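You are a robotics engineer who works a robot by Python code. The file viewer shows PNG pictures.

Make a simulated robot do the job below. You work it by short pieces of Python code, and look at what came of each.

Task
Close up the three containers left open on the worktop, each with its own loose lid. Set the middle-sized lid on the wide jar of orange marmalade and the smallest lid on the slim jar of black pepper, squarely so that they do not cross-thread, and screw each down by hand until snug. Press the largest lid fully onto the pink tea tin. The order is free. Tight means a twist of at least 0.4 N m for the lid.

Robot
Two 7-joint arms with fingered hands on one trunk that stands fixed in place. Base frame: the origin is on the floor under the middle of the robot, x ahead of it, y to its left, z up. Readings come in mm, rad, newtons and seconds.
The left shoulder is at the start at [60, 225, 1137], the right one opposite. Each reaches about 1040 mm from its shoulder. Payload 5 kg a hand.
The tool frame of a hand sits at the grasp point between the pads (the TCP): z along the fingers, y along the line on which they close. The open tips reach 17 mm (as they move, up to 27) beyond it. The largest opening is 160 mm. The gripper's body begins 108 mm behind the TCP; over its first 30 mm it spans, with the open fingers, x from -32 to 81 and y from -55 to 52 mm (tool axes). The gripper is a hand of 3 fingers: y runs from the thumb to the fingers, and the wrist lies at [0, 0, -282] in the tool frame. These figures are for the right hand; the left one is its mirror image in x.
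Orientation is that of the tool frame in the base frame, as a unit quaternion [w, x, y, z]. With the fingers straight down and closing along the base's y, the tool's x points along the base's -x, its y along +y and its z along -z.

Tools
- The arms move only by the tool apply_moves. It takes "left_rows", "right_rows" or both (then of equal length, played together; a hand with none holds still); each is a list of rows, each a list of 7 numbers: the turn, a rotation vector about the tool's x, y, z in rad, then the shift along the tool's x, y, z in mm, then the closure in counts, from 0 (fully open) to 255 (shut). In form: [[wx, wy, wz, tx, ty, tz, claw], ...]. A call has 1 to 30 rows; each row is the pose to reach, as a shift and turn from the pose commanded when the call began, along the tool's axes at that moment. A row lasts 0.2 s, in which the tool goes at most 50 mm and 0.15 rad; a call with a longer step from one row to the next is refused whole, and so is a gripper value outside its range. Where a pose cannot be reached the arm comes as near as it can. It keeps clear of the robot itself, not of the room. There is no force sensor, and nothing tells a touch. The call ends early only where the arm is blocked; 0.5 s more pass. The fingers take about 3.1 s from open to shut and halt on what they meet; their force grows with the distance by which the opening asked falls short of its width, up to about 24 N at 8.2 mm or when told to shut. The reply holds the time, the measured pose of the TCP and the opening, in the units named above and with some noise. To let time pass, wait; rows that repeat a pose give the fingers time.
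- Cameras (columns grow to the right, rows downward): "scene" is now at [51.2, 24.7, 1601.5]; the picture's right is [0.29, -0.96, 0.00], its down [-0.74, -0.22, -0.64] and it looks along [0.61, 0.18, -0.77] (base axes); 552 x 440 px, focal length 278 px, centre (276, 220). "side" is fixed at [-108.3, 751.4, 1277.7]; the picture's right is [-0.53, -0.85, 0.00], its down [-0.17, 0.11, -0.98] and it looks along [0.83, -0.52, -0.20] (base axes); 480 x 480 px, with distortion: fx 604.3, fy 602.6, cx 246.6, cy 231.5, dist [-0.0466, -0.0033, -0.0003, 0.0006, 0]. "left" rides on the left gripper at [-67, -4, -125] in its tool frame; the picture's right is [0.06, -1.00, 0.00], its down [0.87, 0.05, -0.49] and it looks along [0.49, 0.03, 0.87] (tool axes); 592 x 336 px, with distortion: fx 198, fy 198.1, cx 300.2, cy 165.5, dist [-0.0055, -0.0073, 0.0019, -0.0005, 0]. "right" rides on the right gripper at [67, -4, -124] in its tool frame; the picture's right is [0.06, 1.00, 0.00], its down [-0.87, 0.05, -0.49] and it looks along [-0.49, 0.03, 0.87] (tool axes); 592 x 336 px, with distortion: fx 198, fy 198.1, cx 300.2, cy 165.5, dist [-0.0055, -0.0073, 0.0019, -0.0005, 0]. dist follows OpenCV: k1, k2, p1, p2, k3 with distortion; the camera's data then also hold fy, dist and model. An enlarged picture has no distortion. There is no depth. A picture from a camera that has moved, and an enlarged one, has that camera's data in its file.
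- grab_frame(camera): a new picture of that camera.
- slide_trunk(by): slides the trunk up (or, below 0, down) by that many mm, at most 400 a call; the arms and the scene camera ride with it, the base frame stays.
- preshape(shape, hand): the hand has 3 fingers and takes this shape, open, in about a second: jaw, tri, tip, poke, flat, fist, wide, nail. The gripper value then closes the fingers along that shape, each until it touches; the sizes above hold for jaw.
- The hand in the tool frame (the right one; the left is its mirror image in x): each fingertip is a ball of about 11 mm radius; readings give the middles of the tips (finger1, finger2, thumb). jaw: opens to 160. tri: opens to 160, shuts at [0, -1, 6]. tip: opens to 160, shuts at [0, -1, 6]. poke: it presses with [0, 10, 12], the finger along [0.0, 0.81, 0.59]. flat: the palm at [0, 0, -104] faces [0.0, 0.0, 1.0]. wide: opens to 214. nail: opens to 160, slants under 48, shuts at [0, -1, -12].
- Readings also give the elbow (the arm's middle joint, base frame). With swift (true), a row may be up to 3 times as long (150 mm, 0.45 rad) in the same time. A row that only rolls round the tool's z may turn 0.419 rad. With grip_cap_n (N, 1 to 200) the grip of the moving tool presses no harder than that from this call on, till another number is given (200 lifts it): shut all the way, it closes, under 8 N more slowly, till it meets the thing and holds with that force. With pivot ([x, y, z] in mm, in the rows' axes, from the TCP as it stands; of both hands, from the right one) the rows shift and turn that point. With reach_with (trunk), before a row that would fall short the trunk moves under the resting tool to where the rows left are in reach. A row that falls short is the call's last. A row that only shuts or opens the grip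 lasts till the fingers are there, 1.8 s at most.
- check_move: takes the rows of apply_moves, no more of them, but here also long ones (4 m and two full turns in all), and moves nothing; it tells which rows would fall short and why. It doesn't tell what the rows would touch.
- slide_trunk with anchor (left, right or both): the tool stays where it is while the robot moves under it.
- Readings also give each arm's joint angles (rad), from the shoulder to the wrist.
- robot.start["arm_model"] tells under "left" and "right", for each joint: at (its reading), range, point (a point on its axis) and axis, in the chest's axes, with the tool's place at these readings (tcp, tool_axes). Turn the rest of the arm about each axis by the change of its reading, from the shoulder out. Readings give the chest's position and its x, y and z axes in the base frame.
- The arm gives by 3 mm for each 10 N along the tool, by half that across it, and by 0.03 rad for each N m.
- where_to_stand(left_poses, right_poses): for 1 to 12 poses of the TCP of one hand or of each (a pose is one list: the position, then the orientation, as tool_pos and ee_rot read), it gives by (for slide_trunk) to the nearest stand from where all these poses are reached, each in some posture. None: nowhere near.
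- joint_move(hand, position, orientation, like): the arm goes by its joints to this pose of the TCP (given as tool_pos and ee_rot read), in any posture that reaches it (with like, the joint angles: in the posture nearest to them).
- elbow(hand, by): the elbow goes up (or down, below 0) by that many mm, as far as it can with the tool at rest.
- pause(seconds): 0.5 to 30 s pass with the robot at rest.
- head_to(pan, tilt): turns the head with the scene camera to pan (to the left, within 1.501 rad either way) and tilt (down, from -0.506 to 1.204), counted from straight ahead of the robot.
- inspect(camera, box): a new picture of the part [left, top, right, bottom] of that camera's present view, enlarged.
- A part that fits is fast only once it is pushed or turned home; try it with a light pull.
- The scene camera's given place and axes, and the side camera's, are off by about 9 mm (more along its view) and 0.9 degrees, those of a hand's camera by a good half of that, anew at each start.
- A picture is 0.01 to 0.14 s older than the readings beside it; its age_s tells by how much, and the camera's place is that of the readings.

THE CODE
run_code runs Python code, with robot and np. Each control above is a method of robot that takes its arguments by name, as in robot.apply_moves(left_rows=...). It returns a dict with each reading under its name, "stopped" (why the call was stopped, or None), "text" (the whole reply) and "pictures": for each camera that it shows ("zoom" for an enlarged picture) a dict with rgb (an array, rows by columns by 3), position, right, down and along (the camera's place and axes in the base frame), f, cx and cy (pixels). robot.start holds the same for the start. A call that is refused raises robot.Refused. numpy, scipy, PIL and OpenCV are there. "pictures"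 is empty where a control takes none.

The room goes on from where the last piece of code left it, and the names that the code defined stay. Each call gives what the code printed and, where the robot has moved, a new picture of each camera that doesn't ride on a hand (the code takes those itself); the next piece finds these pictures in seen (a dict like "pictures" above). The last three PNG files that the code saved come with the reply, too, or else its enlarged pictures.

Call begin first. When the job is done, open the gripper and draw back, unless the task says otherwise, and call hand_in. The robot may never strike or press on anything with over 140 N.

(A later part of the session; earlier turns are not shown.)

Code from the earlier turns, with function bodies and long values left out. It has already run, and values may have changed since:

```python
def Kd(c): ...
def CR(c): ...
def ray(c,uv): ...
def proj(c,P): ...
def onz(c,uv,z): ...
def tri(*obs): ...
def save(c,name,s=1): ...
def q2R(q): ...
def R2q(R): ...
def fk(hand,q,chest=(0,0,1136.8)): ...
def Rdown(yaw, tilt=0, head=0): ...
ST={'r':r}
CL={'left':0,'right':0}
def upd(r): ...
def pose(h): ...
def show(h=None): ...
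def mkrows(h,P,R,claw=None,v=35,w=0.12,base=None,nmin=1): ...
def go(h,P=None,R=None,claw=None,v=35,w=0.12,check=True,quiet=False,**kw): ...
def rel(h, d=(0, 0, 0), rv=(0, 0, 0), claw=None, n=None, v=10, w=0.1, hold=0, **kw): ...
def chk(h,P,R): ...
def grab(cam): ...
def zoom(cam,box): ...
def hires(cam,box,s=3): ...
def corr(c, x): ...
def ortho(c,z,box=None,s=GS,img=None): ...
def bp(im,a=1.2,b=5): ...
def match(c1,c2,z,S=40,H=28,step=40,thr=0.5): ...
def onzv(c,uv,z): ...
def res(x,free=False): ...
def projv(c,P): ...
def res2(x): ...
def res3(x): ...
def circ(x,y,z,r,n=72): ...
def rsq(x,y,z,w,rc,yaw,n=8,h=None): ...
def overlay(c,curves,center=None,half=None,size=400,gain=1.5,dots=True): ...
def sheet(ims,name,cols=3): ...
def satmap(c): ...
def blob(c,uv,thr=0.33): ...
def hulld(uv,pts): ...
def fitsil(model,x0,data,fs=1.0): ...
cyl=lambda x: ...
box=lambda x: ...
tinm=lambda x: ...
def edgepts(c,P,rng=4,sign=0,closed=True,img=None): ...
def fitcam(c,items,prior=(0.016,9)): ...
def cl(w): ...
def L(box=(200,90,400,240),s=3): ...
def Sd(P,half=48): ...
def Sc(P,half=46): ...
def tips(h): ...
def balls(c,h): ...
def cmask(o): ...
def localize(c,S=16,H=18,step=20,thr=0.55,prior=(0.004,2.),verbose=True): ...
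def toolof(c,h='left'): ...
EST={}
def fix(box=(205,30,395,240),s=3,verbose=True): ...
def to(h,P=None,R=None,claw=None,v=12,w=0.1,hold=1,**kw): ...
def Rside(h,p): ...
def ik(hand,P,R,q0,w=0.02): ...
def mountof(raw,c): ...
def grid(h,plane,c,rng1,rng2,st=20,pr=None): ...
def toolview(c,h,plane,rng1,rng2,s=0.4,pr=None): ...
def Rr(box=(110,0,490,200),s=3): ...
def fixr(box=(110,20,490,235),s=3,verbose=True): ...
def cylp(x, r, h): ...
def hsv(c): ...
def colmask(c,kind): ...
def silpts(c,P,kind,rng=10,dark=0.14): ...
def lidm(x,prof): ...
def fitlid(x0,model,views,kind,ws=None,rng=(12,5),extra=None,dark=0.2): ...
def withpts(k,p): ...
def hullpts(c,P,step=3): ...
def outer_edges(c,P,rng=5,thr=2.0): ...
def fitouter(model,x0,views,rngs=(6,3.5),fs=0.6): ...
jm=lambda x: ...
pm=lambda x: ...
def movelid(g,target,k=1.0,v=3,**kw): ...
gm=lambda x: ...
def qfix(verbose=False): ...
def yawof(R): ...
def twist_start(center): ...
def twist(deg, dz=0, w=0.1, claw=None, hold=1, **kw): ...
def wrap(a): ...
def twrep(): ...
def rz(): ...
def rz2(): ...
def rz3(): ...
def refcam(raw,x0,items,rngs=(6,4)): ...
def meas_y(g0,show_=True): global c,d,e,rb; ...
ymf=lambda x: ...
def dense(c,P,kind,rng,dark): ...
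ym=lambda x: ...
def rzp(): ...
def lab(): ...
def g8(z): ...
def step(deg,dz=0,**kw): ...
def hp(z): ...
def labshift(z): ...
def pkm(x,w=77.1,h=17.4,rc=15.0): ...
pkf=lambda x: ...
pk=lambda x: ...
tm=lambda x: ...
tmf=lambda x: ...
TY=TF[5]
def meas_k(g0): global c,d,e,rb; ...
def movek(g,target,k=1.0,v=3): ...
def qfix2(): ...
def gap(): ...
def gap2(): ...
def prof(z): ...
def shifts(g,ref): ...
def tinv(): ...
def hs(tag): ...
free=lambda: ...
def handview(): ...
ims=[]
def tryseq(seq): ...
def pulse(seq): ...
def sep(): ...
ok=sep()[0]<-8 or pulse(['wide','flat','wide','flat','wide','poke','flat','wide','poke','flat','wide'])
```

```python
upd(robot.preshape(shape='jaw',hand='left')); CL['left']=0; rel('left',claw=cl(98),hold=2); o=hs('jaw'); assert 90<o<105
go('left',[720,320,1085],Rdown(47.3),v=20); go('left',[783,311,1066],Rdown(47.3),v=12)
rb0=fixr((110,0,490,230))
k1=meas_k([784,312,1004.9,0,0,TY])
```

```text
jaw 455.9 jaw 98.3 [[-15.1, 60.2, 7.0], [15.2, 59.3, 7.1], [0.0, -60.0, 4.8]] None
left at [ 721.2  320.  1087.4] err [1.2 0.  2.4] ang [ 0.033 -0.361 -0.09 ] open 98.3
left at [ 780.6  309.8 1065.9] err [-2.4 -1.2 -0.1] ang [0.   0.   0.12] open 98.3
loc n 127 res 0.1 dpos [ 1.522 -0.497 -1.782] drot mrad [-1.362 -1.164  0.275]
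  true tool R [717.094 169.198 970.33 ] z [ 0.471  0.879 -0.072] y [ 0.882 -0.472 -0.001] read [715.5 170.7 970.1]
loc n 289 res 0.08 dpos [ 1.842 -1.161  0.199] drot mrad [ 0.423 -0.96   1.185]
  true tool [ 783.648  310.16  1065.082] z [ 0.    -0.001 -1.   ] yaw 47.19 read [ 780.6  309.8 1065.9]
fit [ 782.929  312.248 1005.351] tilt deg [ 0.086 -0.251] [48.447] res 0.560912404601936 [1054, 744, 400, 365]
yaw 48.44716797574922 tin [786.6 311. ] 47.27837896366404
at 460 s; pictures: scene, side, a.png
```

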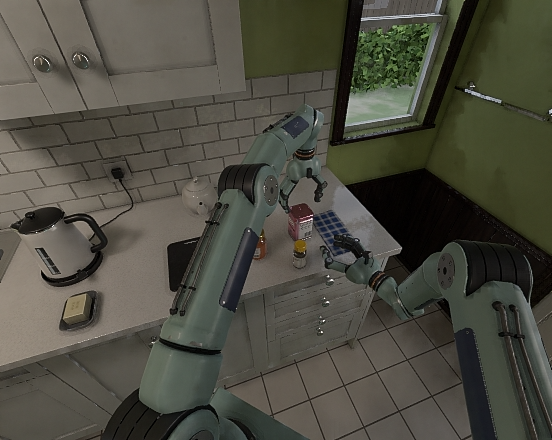

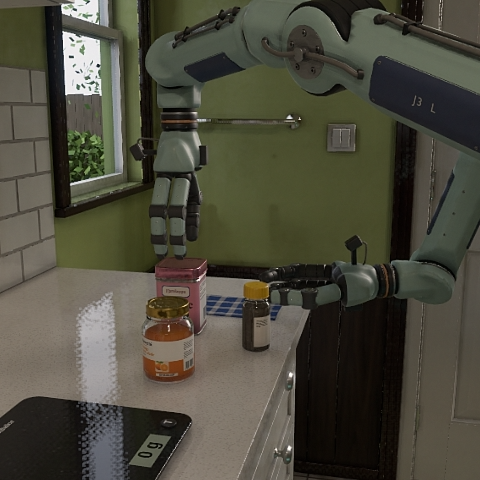

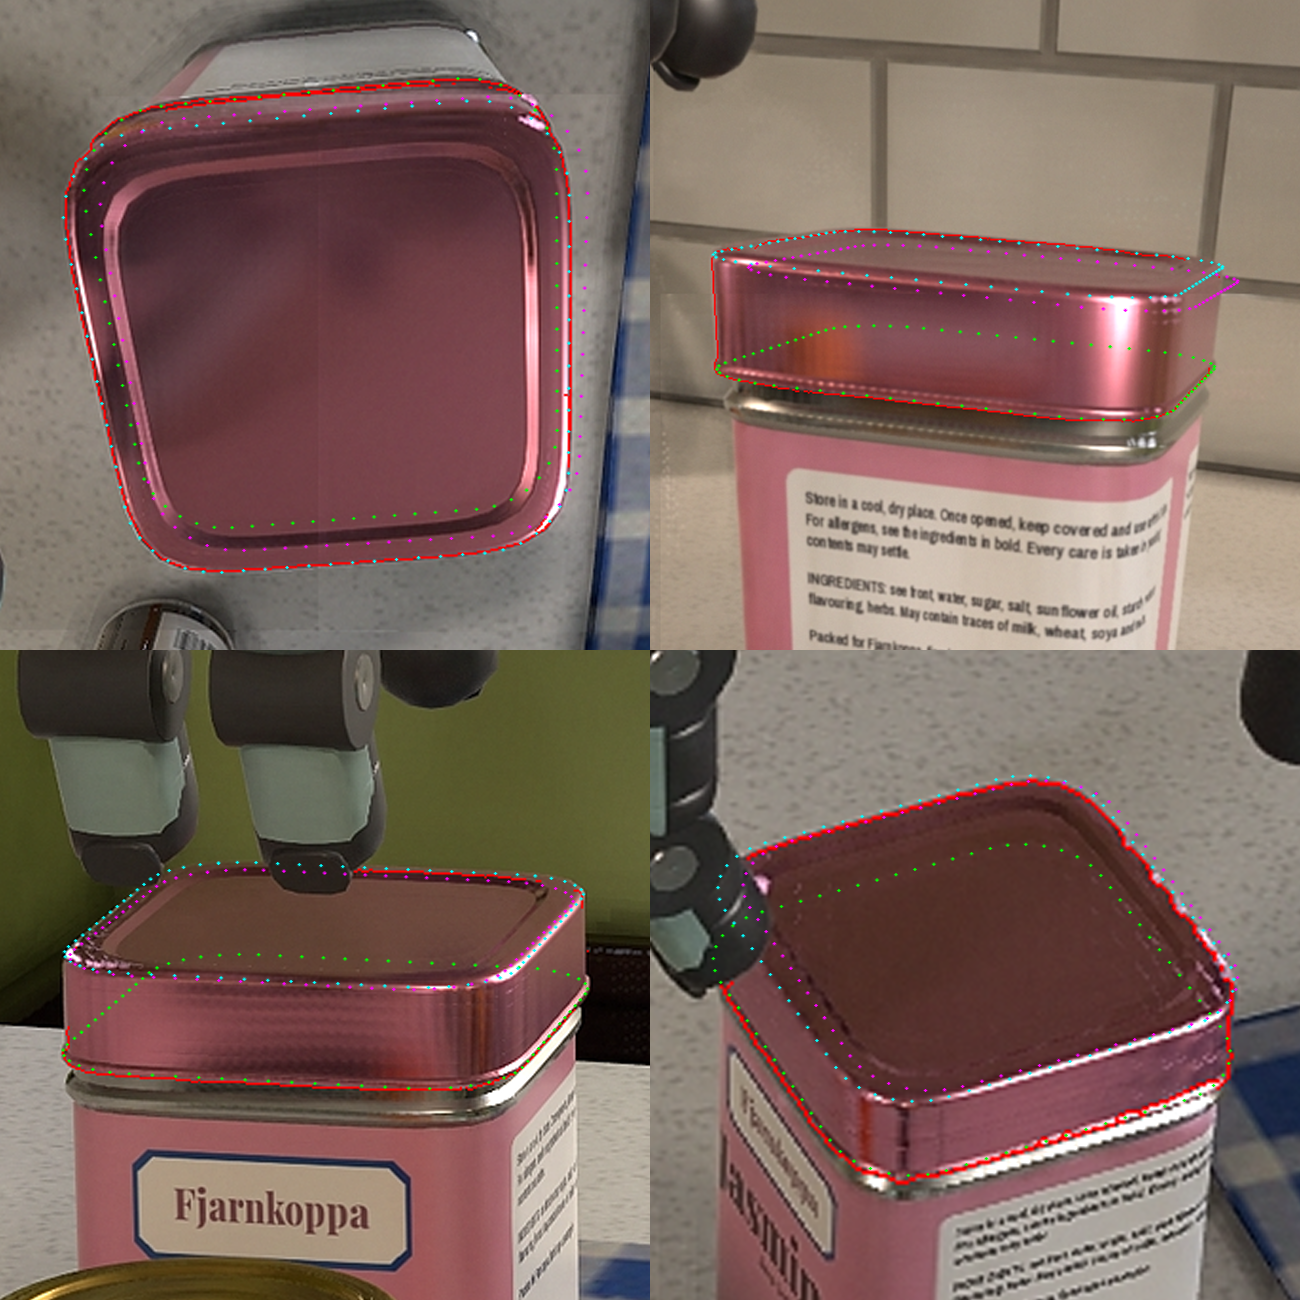

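```python
RT=Rdown(k1[5]); P0=np.r_[k1[:2]-[0.6,0.0],1026.3]
to('left',P0+[0,0,8],RT,v=8); qfix2(); to('left',P0,RT,v=4); qfix2(); print(EST['left'][0],P0)
r=rel('left',claw=255,hold=3,grip_cap_n=5); r=upd(robot.pause(seconds=0.6)); r=rel('left',claw=255,hold=2,grip_cap_n=12); print(r['left_opening'])
assert r['left_opening']>70
def tinv(): return zoom('right',[215,40,395,175])
ims=[tinv()['rgb']]; g_5=gap(); qfix2(); print(EST['left'][0])
for i in range(3):
    rel('left',[0,0,2],hold=2); qfix2(); g_6=gap(); print(EST['left'][0],shifts(g_6,g_5)); ims.append(tinv()['rgb'])
sheet([ims[0],ims[-1],g_5['rgb'],g_6['rgb']],'b.png',2)
```

```text
[ 782.724  313.123 1026.852] [ 782.329  312.248 1026.3  ]
76.0
[ 783.014  312.863 1026.82 ]
[ 783.131  313.125 1027.599] ('lid', array([ 0.25, -4.03]), 'tin', array([ 0.14, -3.73]))
[ 782.666  312.845 1029.45 ] ('lid', array([ -0.93, -15.98]), 'tin', array([ -1.63, -13.29]))
[ 782.88   312.868 1031.513] ('lid', array([  1.35, -29.36]), 'tin', array([  0.08, -24.2 ]))
at 467 s; pictures: scene, side, b.png
```

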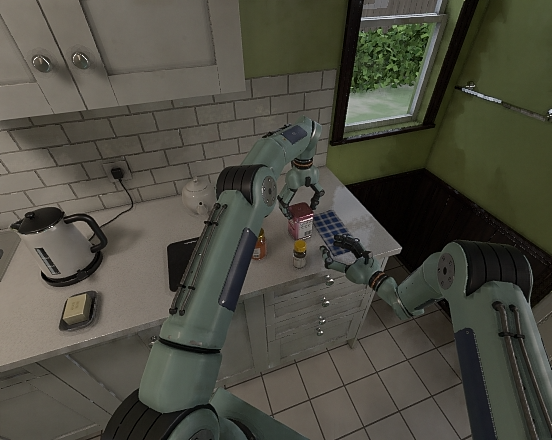

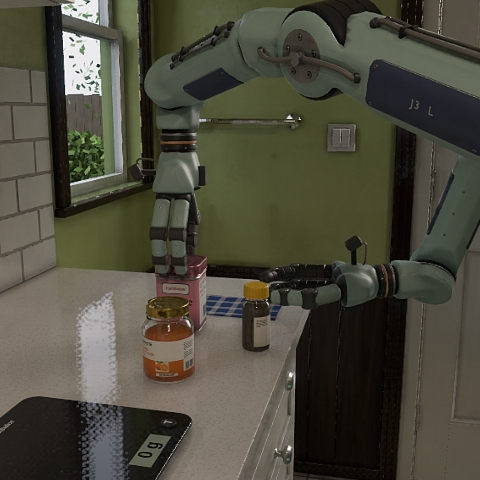

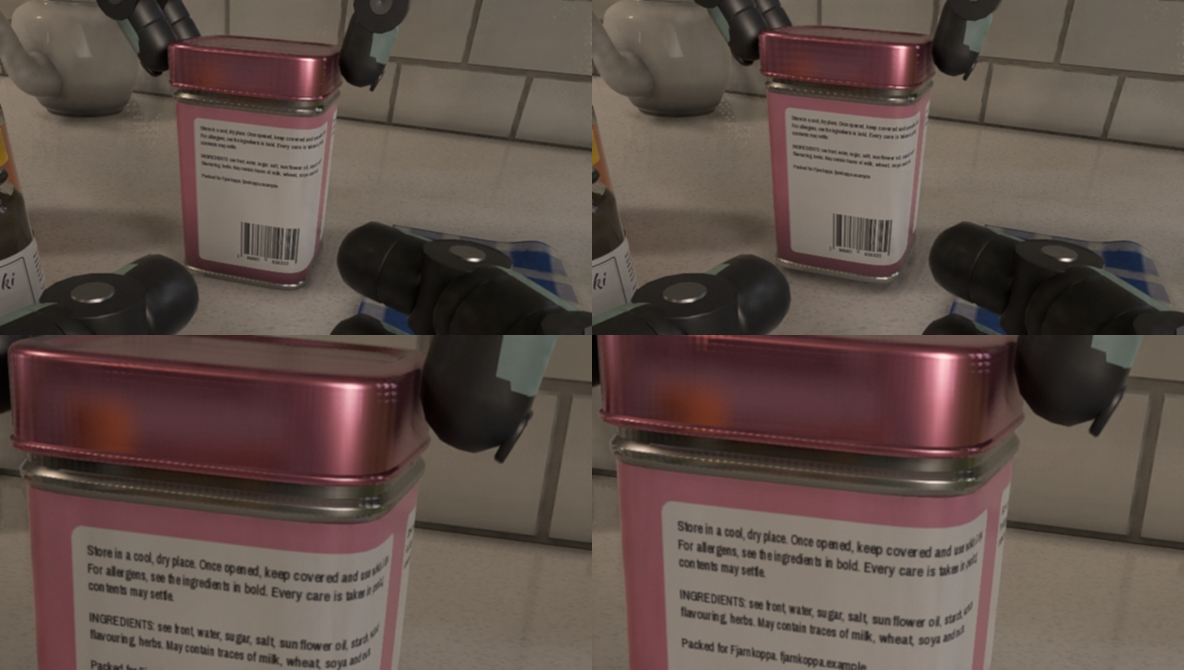

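```python
rel('left',[0,0,-6],v=1.5,hold=1); qfix2(); print(EST['left'][0],shifts(gap(),g_5))
rel('left',claw=255,hold=1,grip_cap_n=200)
rel('left',[0,0,-6],v=2,hold=3); qfix2(); print(EST['left'][0],shifts(gap(),g_5))
rel('left',[0,0,5.3],v=2,hold=1)
for w in (80,86,100): rel('left',claw=cl(w),hold=1)
print(hs('open'), shifts(gap(),g_5))
assert ST['r']['left_opening']>90
rel('left',[0,0,38],v=8)
k1=meas_k([783,312,1005,0,0,48.4])
```

```text
[ 783.109  313.1   1027.005] ('lid', array([-1.07, -0.7 ]), 'tin', array([-0.97, -1.07]))
[ 782.58   312.583 1025.928] ('lid', array([0.09, 2.24]), 'tin', array([-0.06,  1.32]))
open 474.6 jaw 96.5 [[-14.5, 60.2, 6.5], [14.4, 60.0, 5.6], [-0.1, -63.0, 4.6]] None
96.5 ('lid', array([4.38, 1.62]), 'tin', array([-1.09,  0.53]))
loc n 270 res 0.09 dpos [ 1.619 -1.15   0.138] drot mrad [ 1.011 -0.087  0.494]
  true tool [ 782.681  312.161 1064.443] z [-0.001  0.    -1.   ] yaw 48.1 read [ 780.4  312.9 1064.8]
fit [ 782.392  312.173 1004.995] tilt deg [-0.625  0.53 ] [47.942] res 0.5552777332331118 [1073, 601, 460, 370]
yaw 47.941852652398296 tin [786.6 311. ] 47.27837896366404
at 476 s; pictures: scene, side, a.png
```

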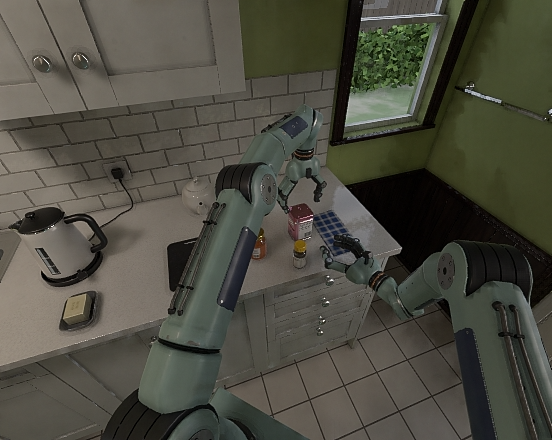

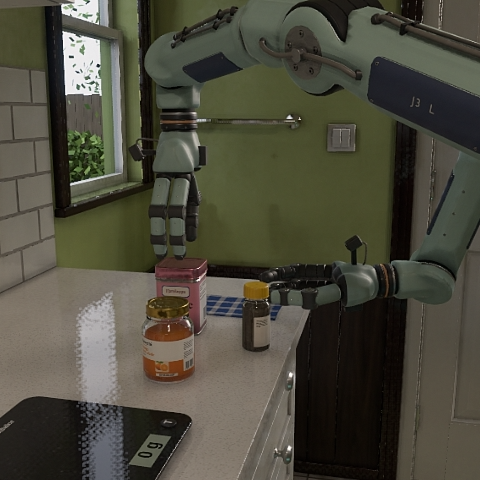

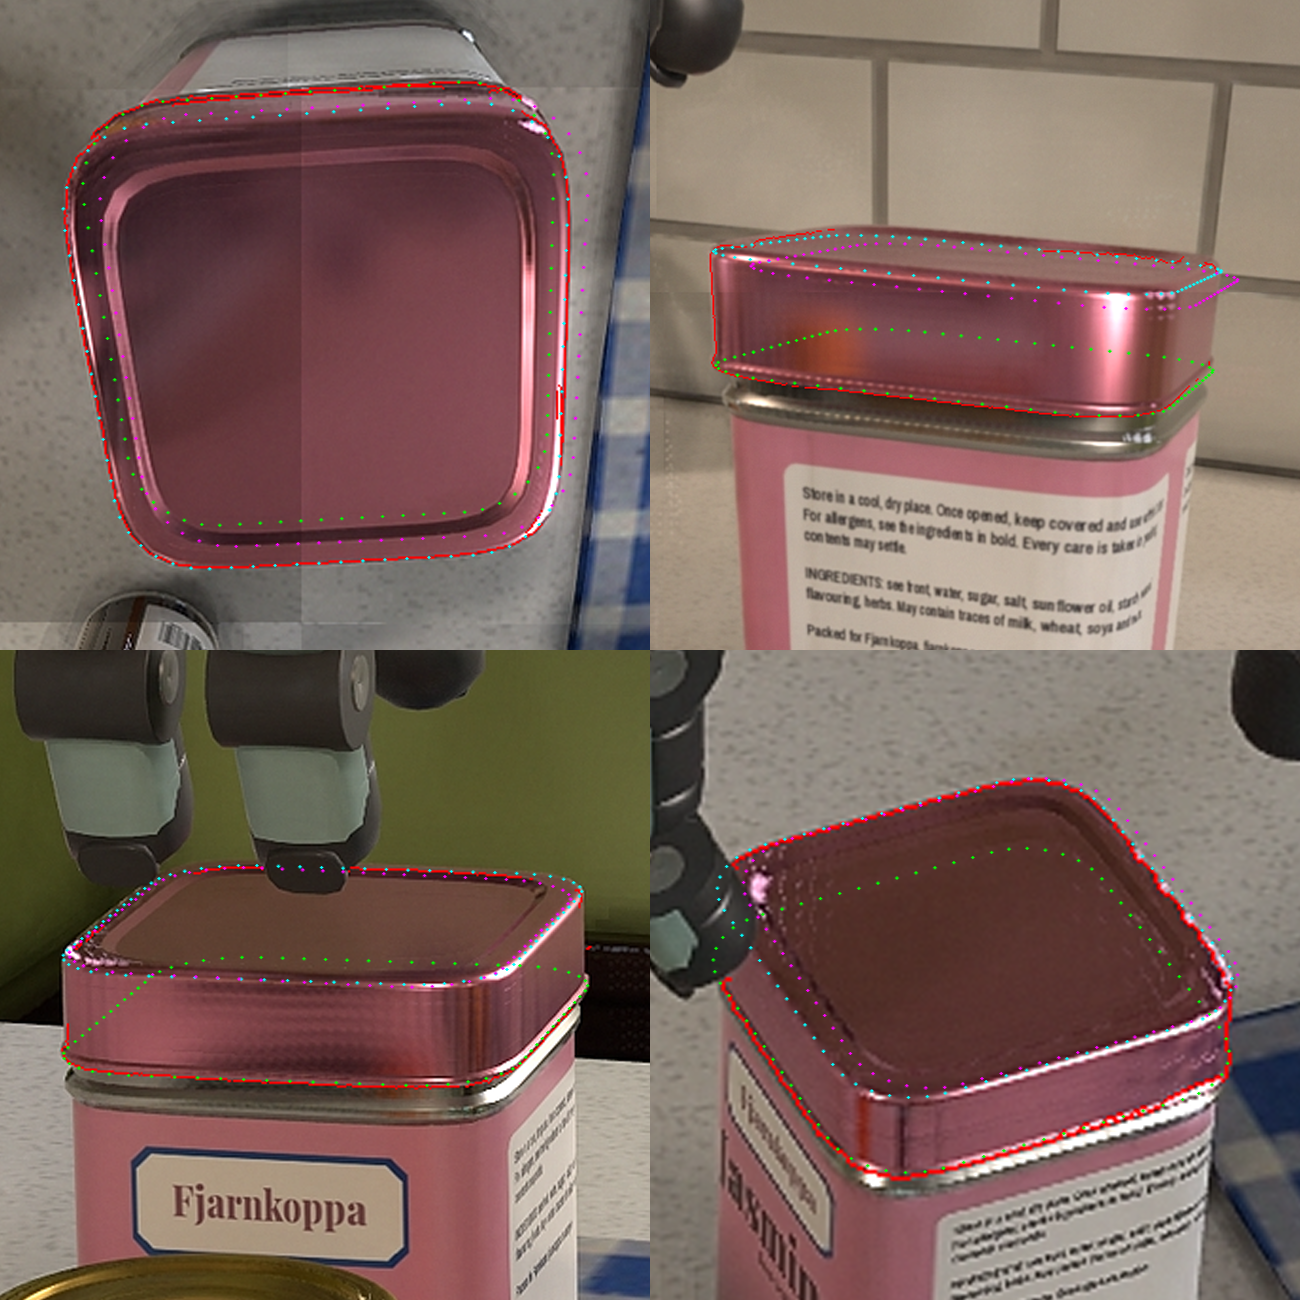

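```python
go('right',[690,95,990],Rside(58,5),v=15); go('right',[660,20,1080],Rside(45,10),v=25); rel('right',claw=0,hold=1)
go('left',[690,340,1090],Rdown(40),v=20); go('left',[450,520,1160],Rdown(10),v=30); rel('left',claw=0,hold=1); show()
SD2=hires('side',[25,245,295,395],s=5); save(SD2,'a.png')
SC2=hires('scene',[215,190,375,280],s=5); save(SC2,'b.png')
```

```text
right at [690.4  95.2 990.7] err [0.4 0.2 0.7] ang [0.285 0.213 0.046] open 40.4
right at [ 658.6   21.2 1080.2] err [-1.4  1.2  0.2] ang [ 0.268 -0.336  0.042] open 40.4
left at [ 690.3  340.3 1089.9] err [ 0.3  0.3 -0.1] ang [ 0.47   0.049 -0.24 ] open 96.4
left at [ 448.6  519.6 1159.3] err [-1.4 -0.4 -0.7] ang [-0.124  0.104  0.244] open 96.4
left t 487.8 p [ 448.2  519.7 1159.6] z [-0.002  0.002 -1.   ] y [-0.169  0.986  0.002] open 159.7 q [ 0.37   0.108 -0.096  1.742 -0.719  1.36   1.011] elb [ 132.8  390.7 1553.1] stop None
right t 487.8 p [ 659.3   21.1 1079.3] z [ 0.696  0.696 -0.178] y [ 0.707 -0.707 -0.002] open 159.6 q [-0.482  0.833 -0.501  2.208 -0.278 -1.471  2.147] elb [ 351.3 -187.5 1468.1] stop None
at 488 s; pictures: scene, side, a.png, b.png
```

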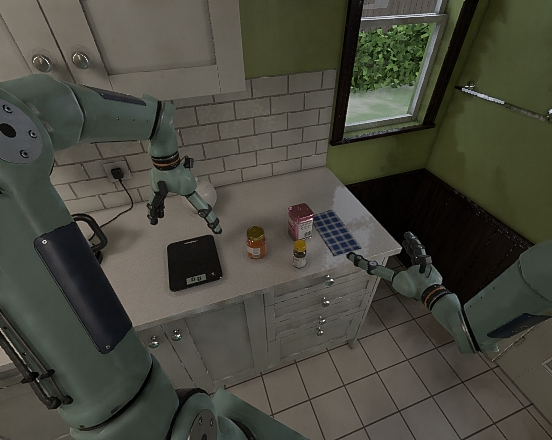

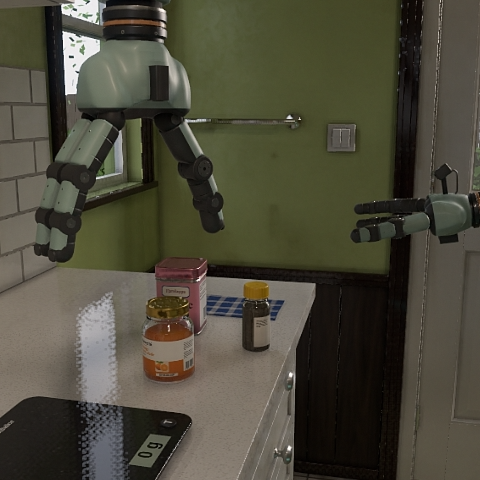

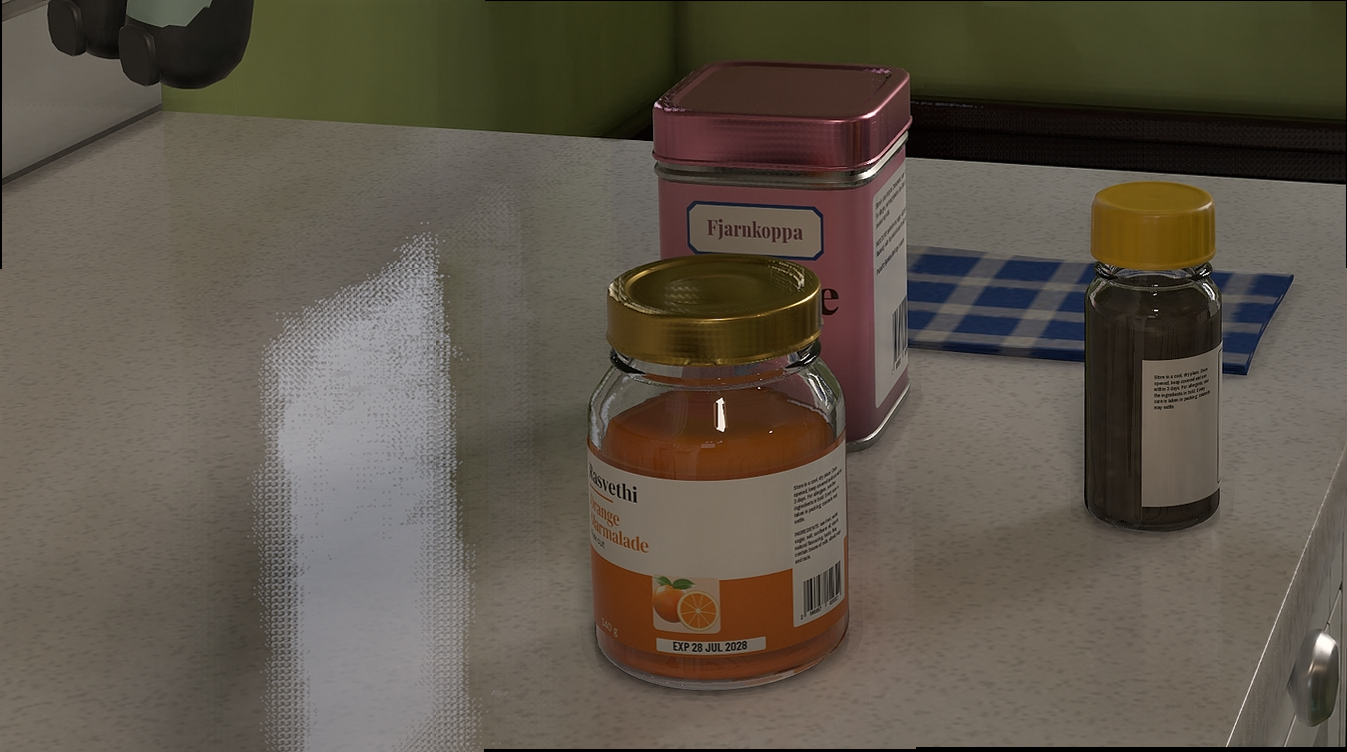

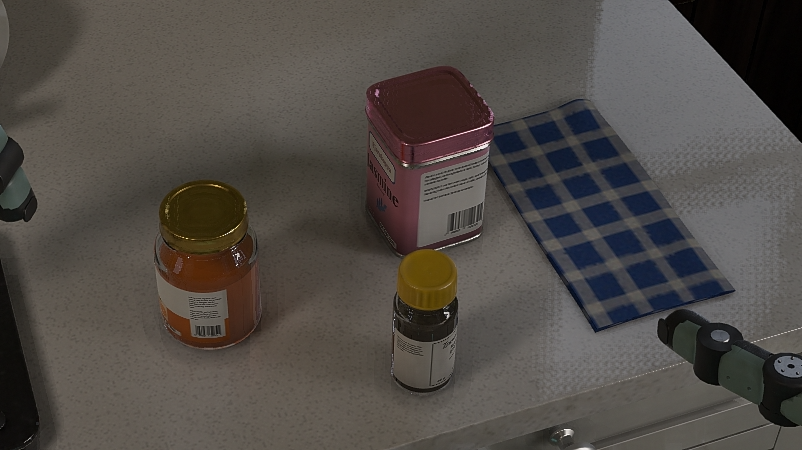

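Request:
hand_in()

```text
Handed in.
```

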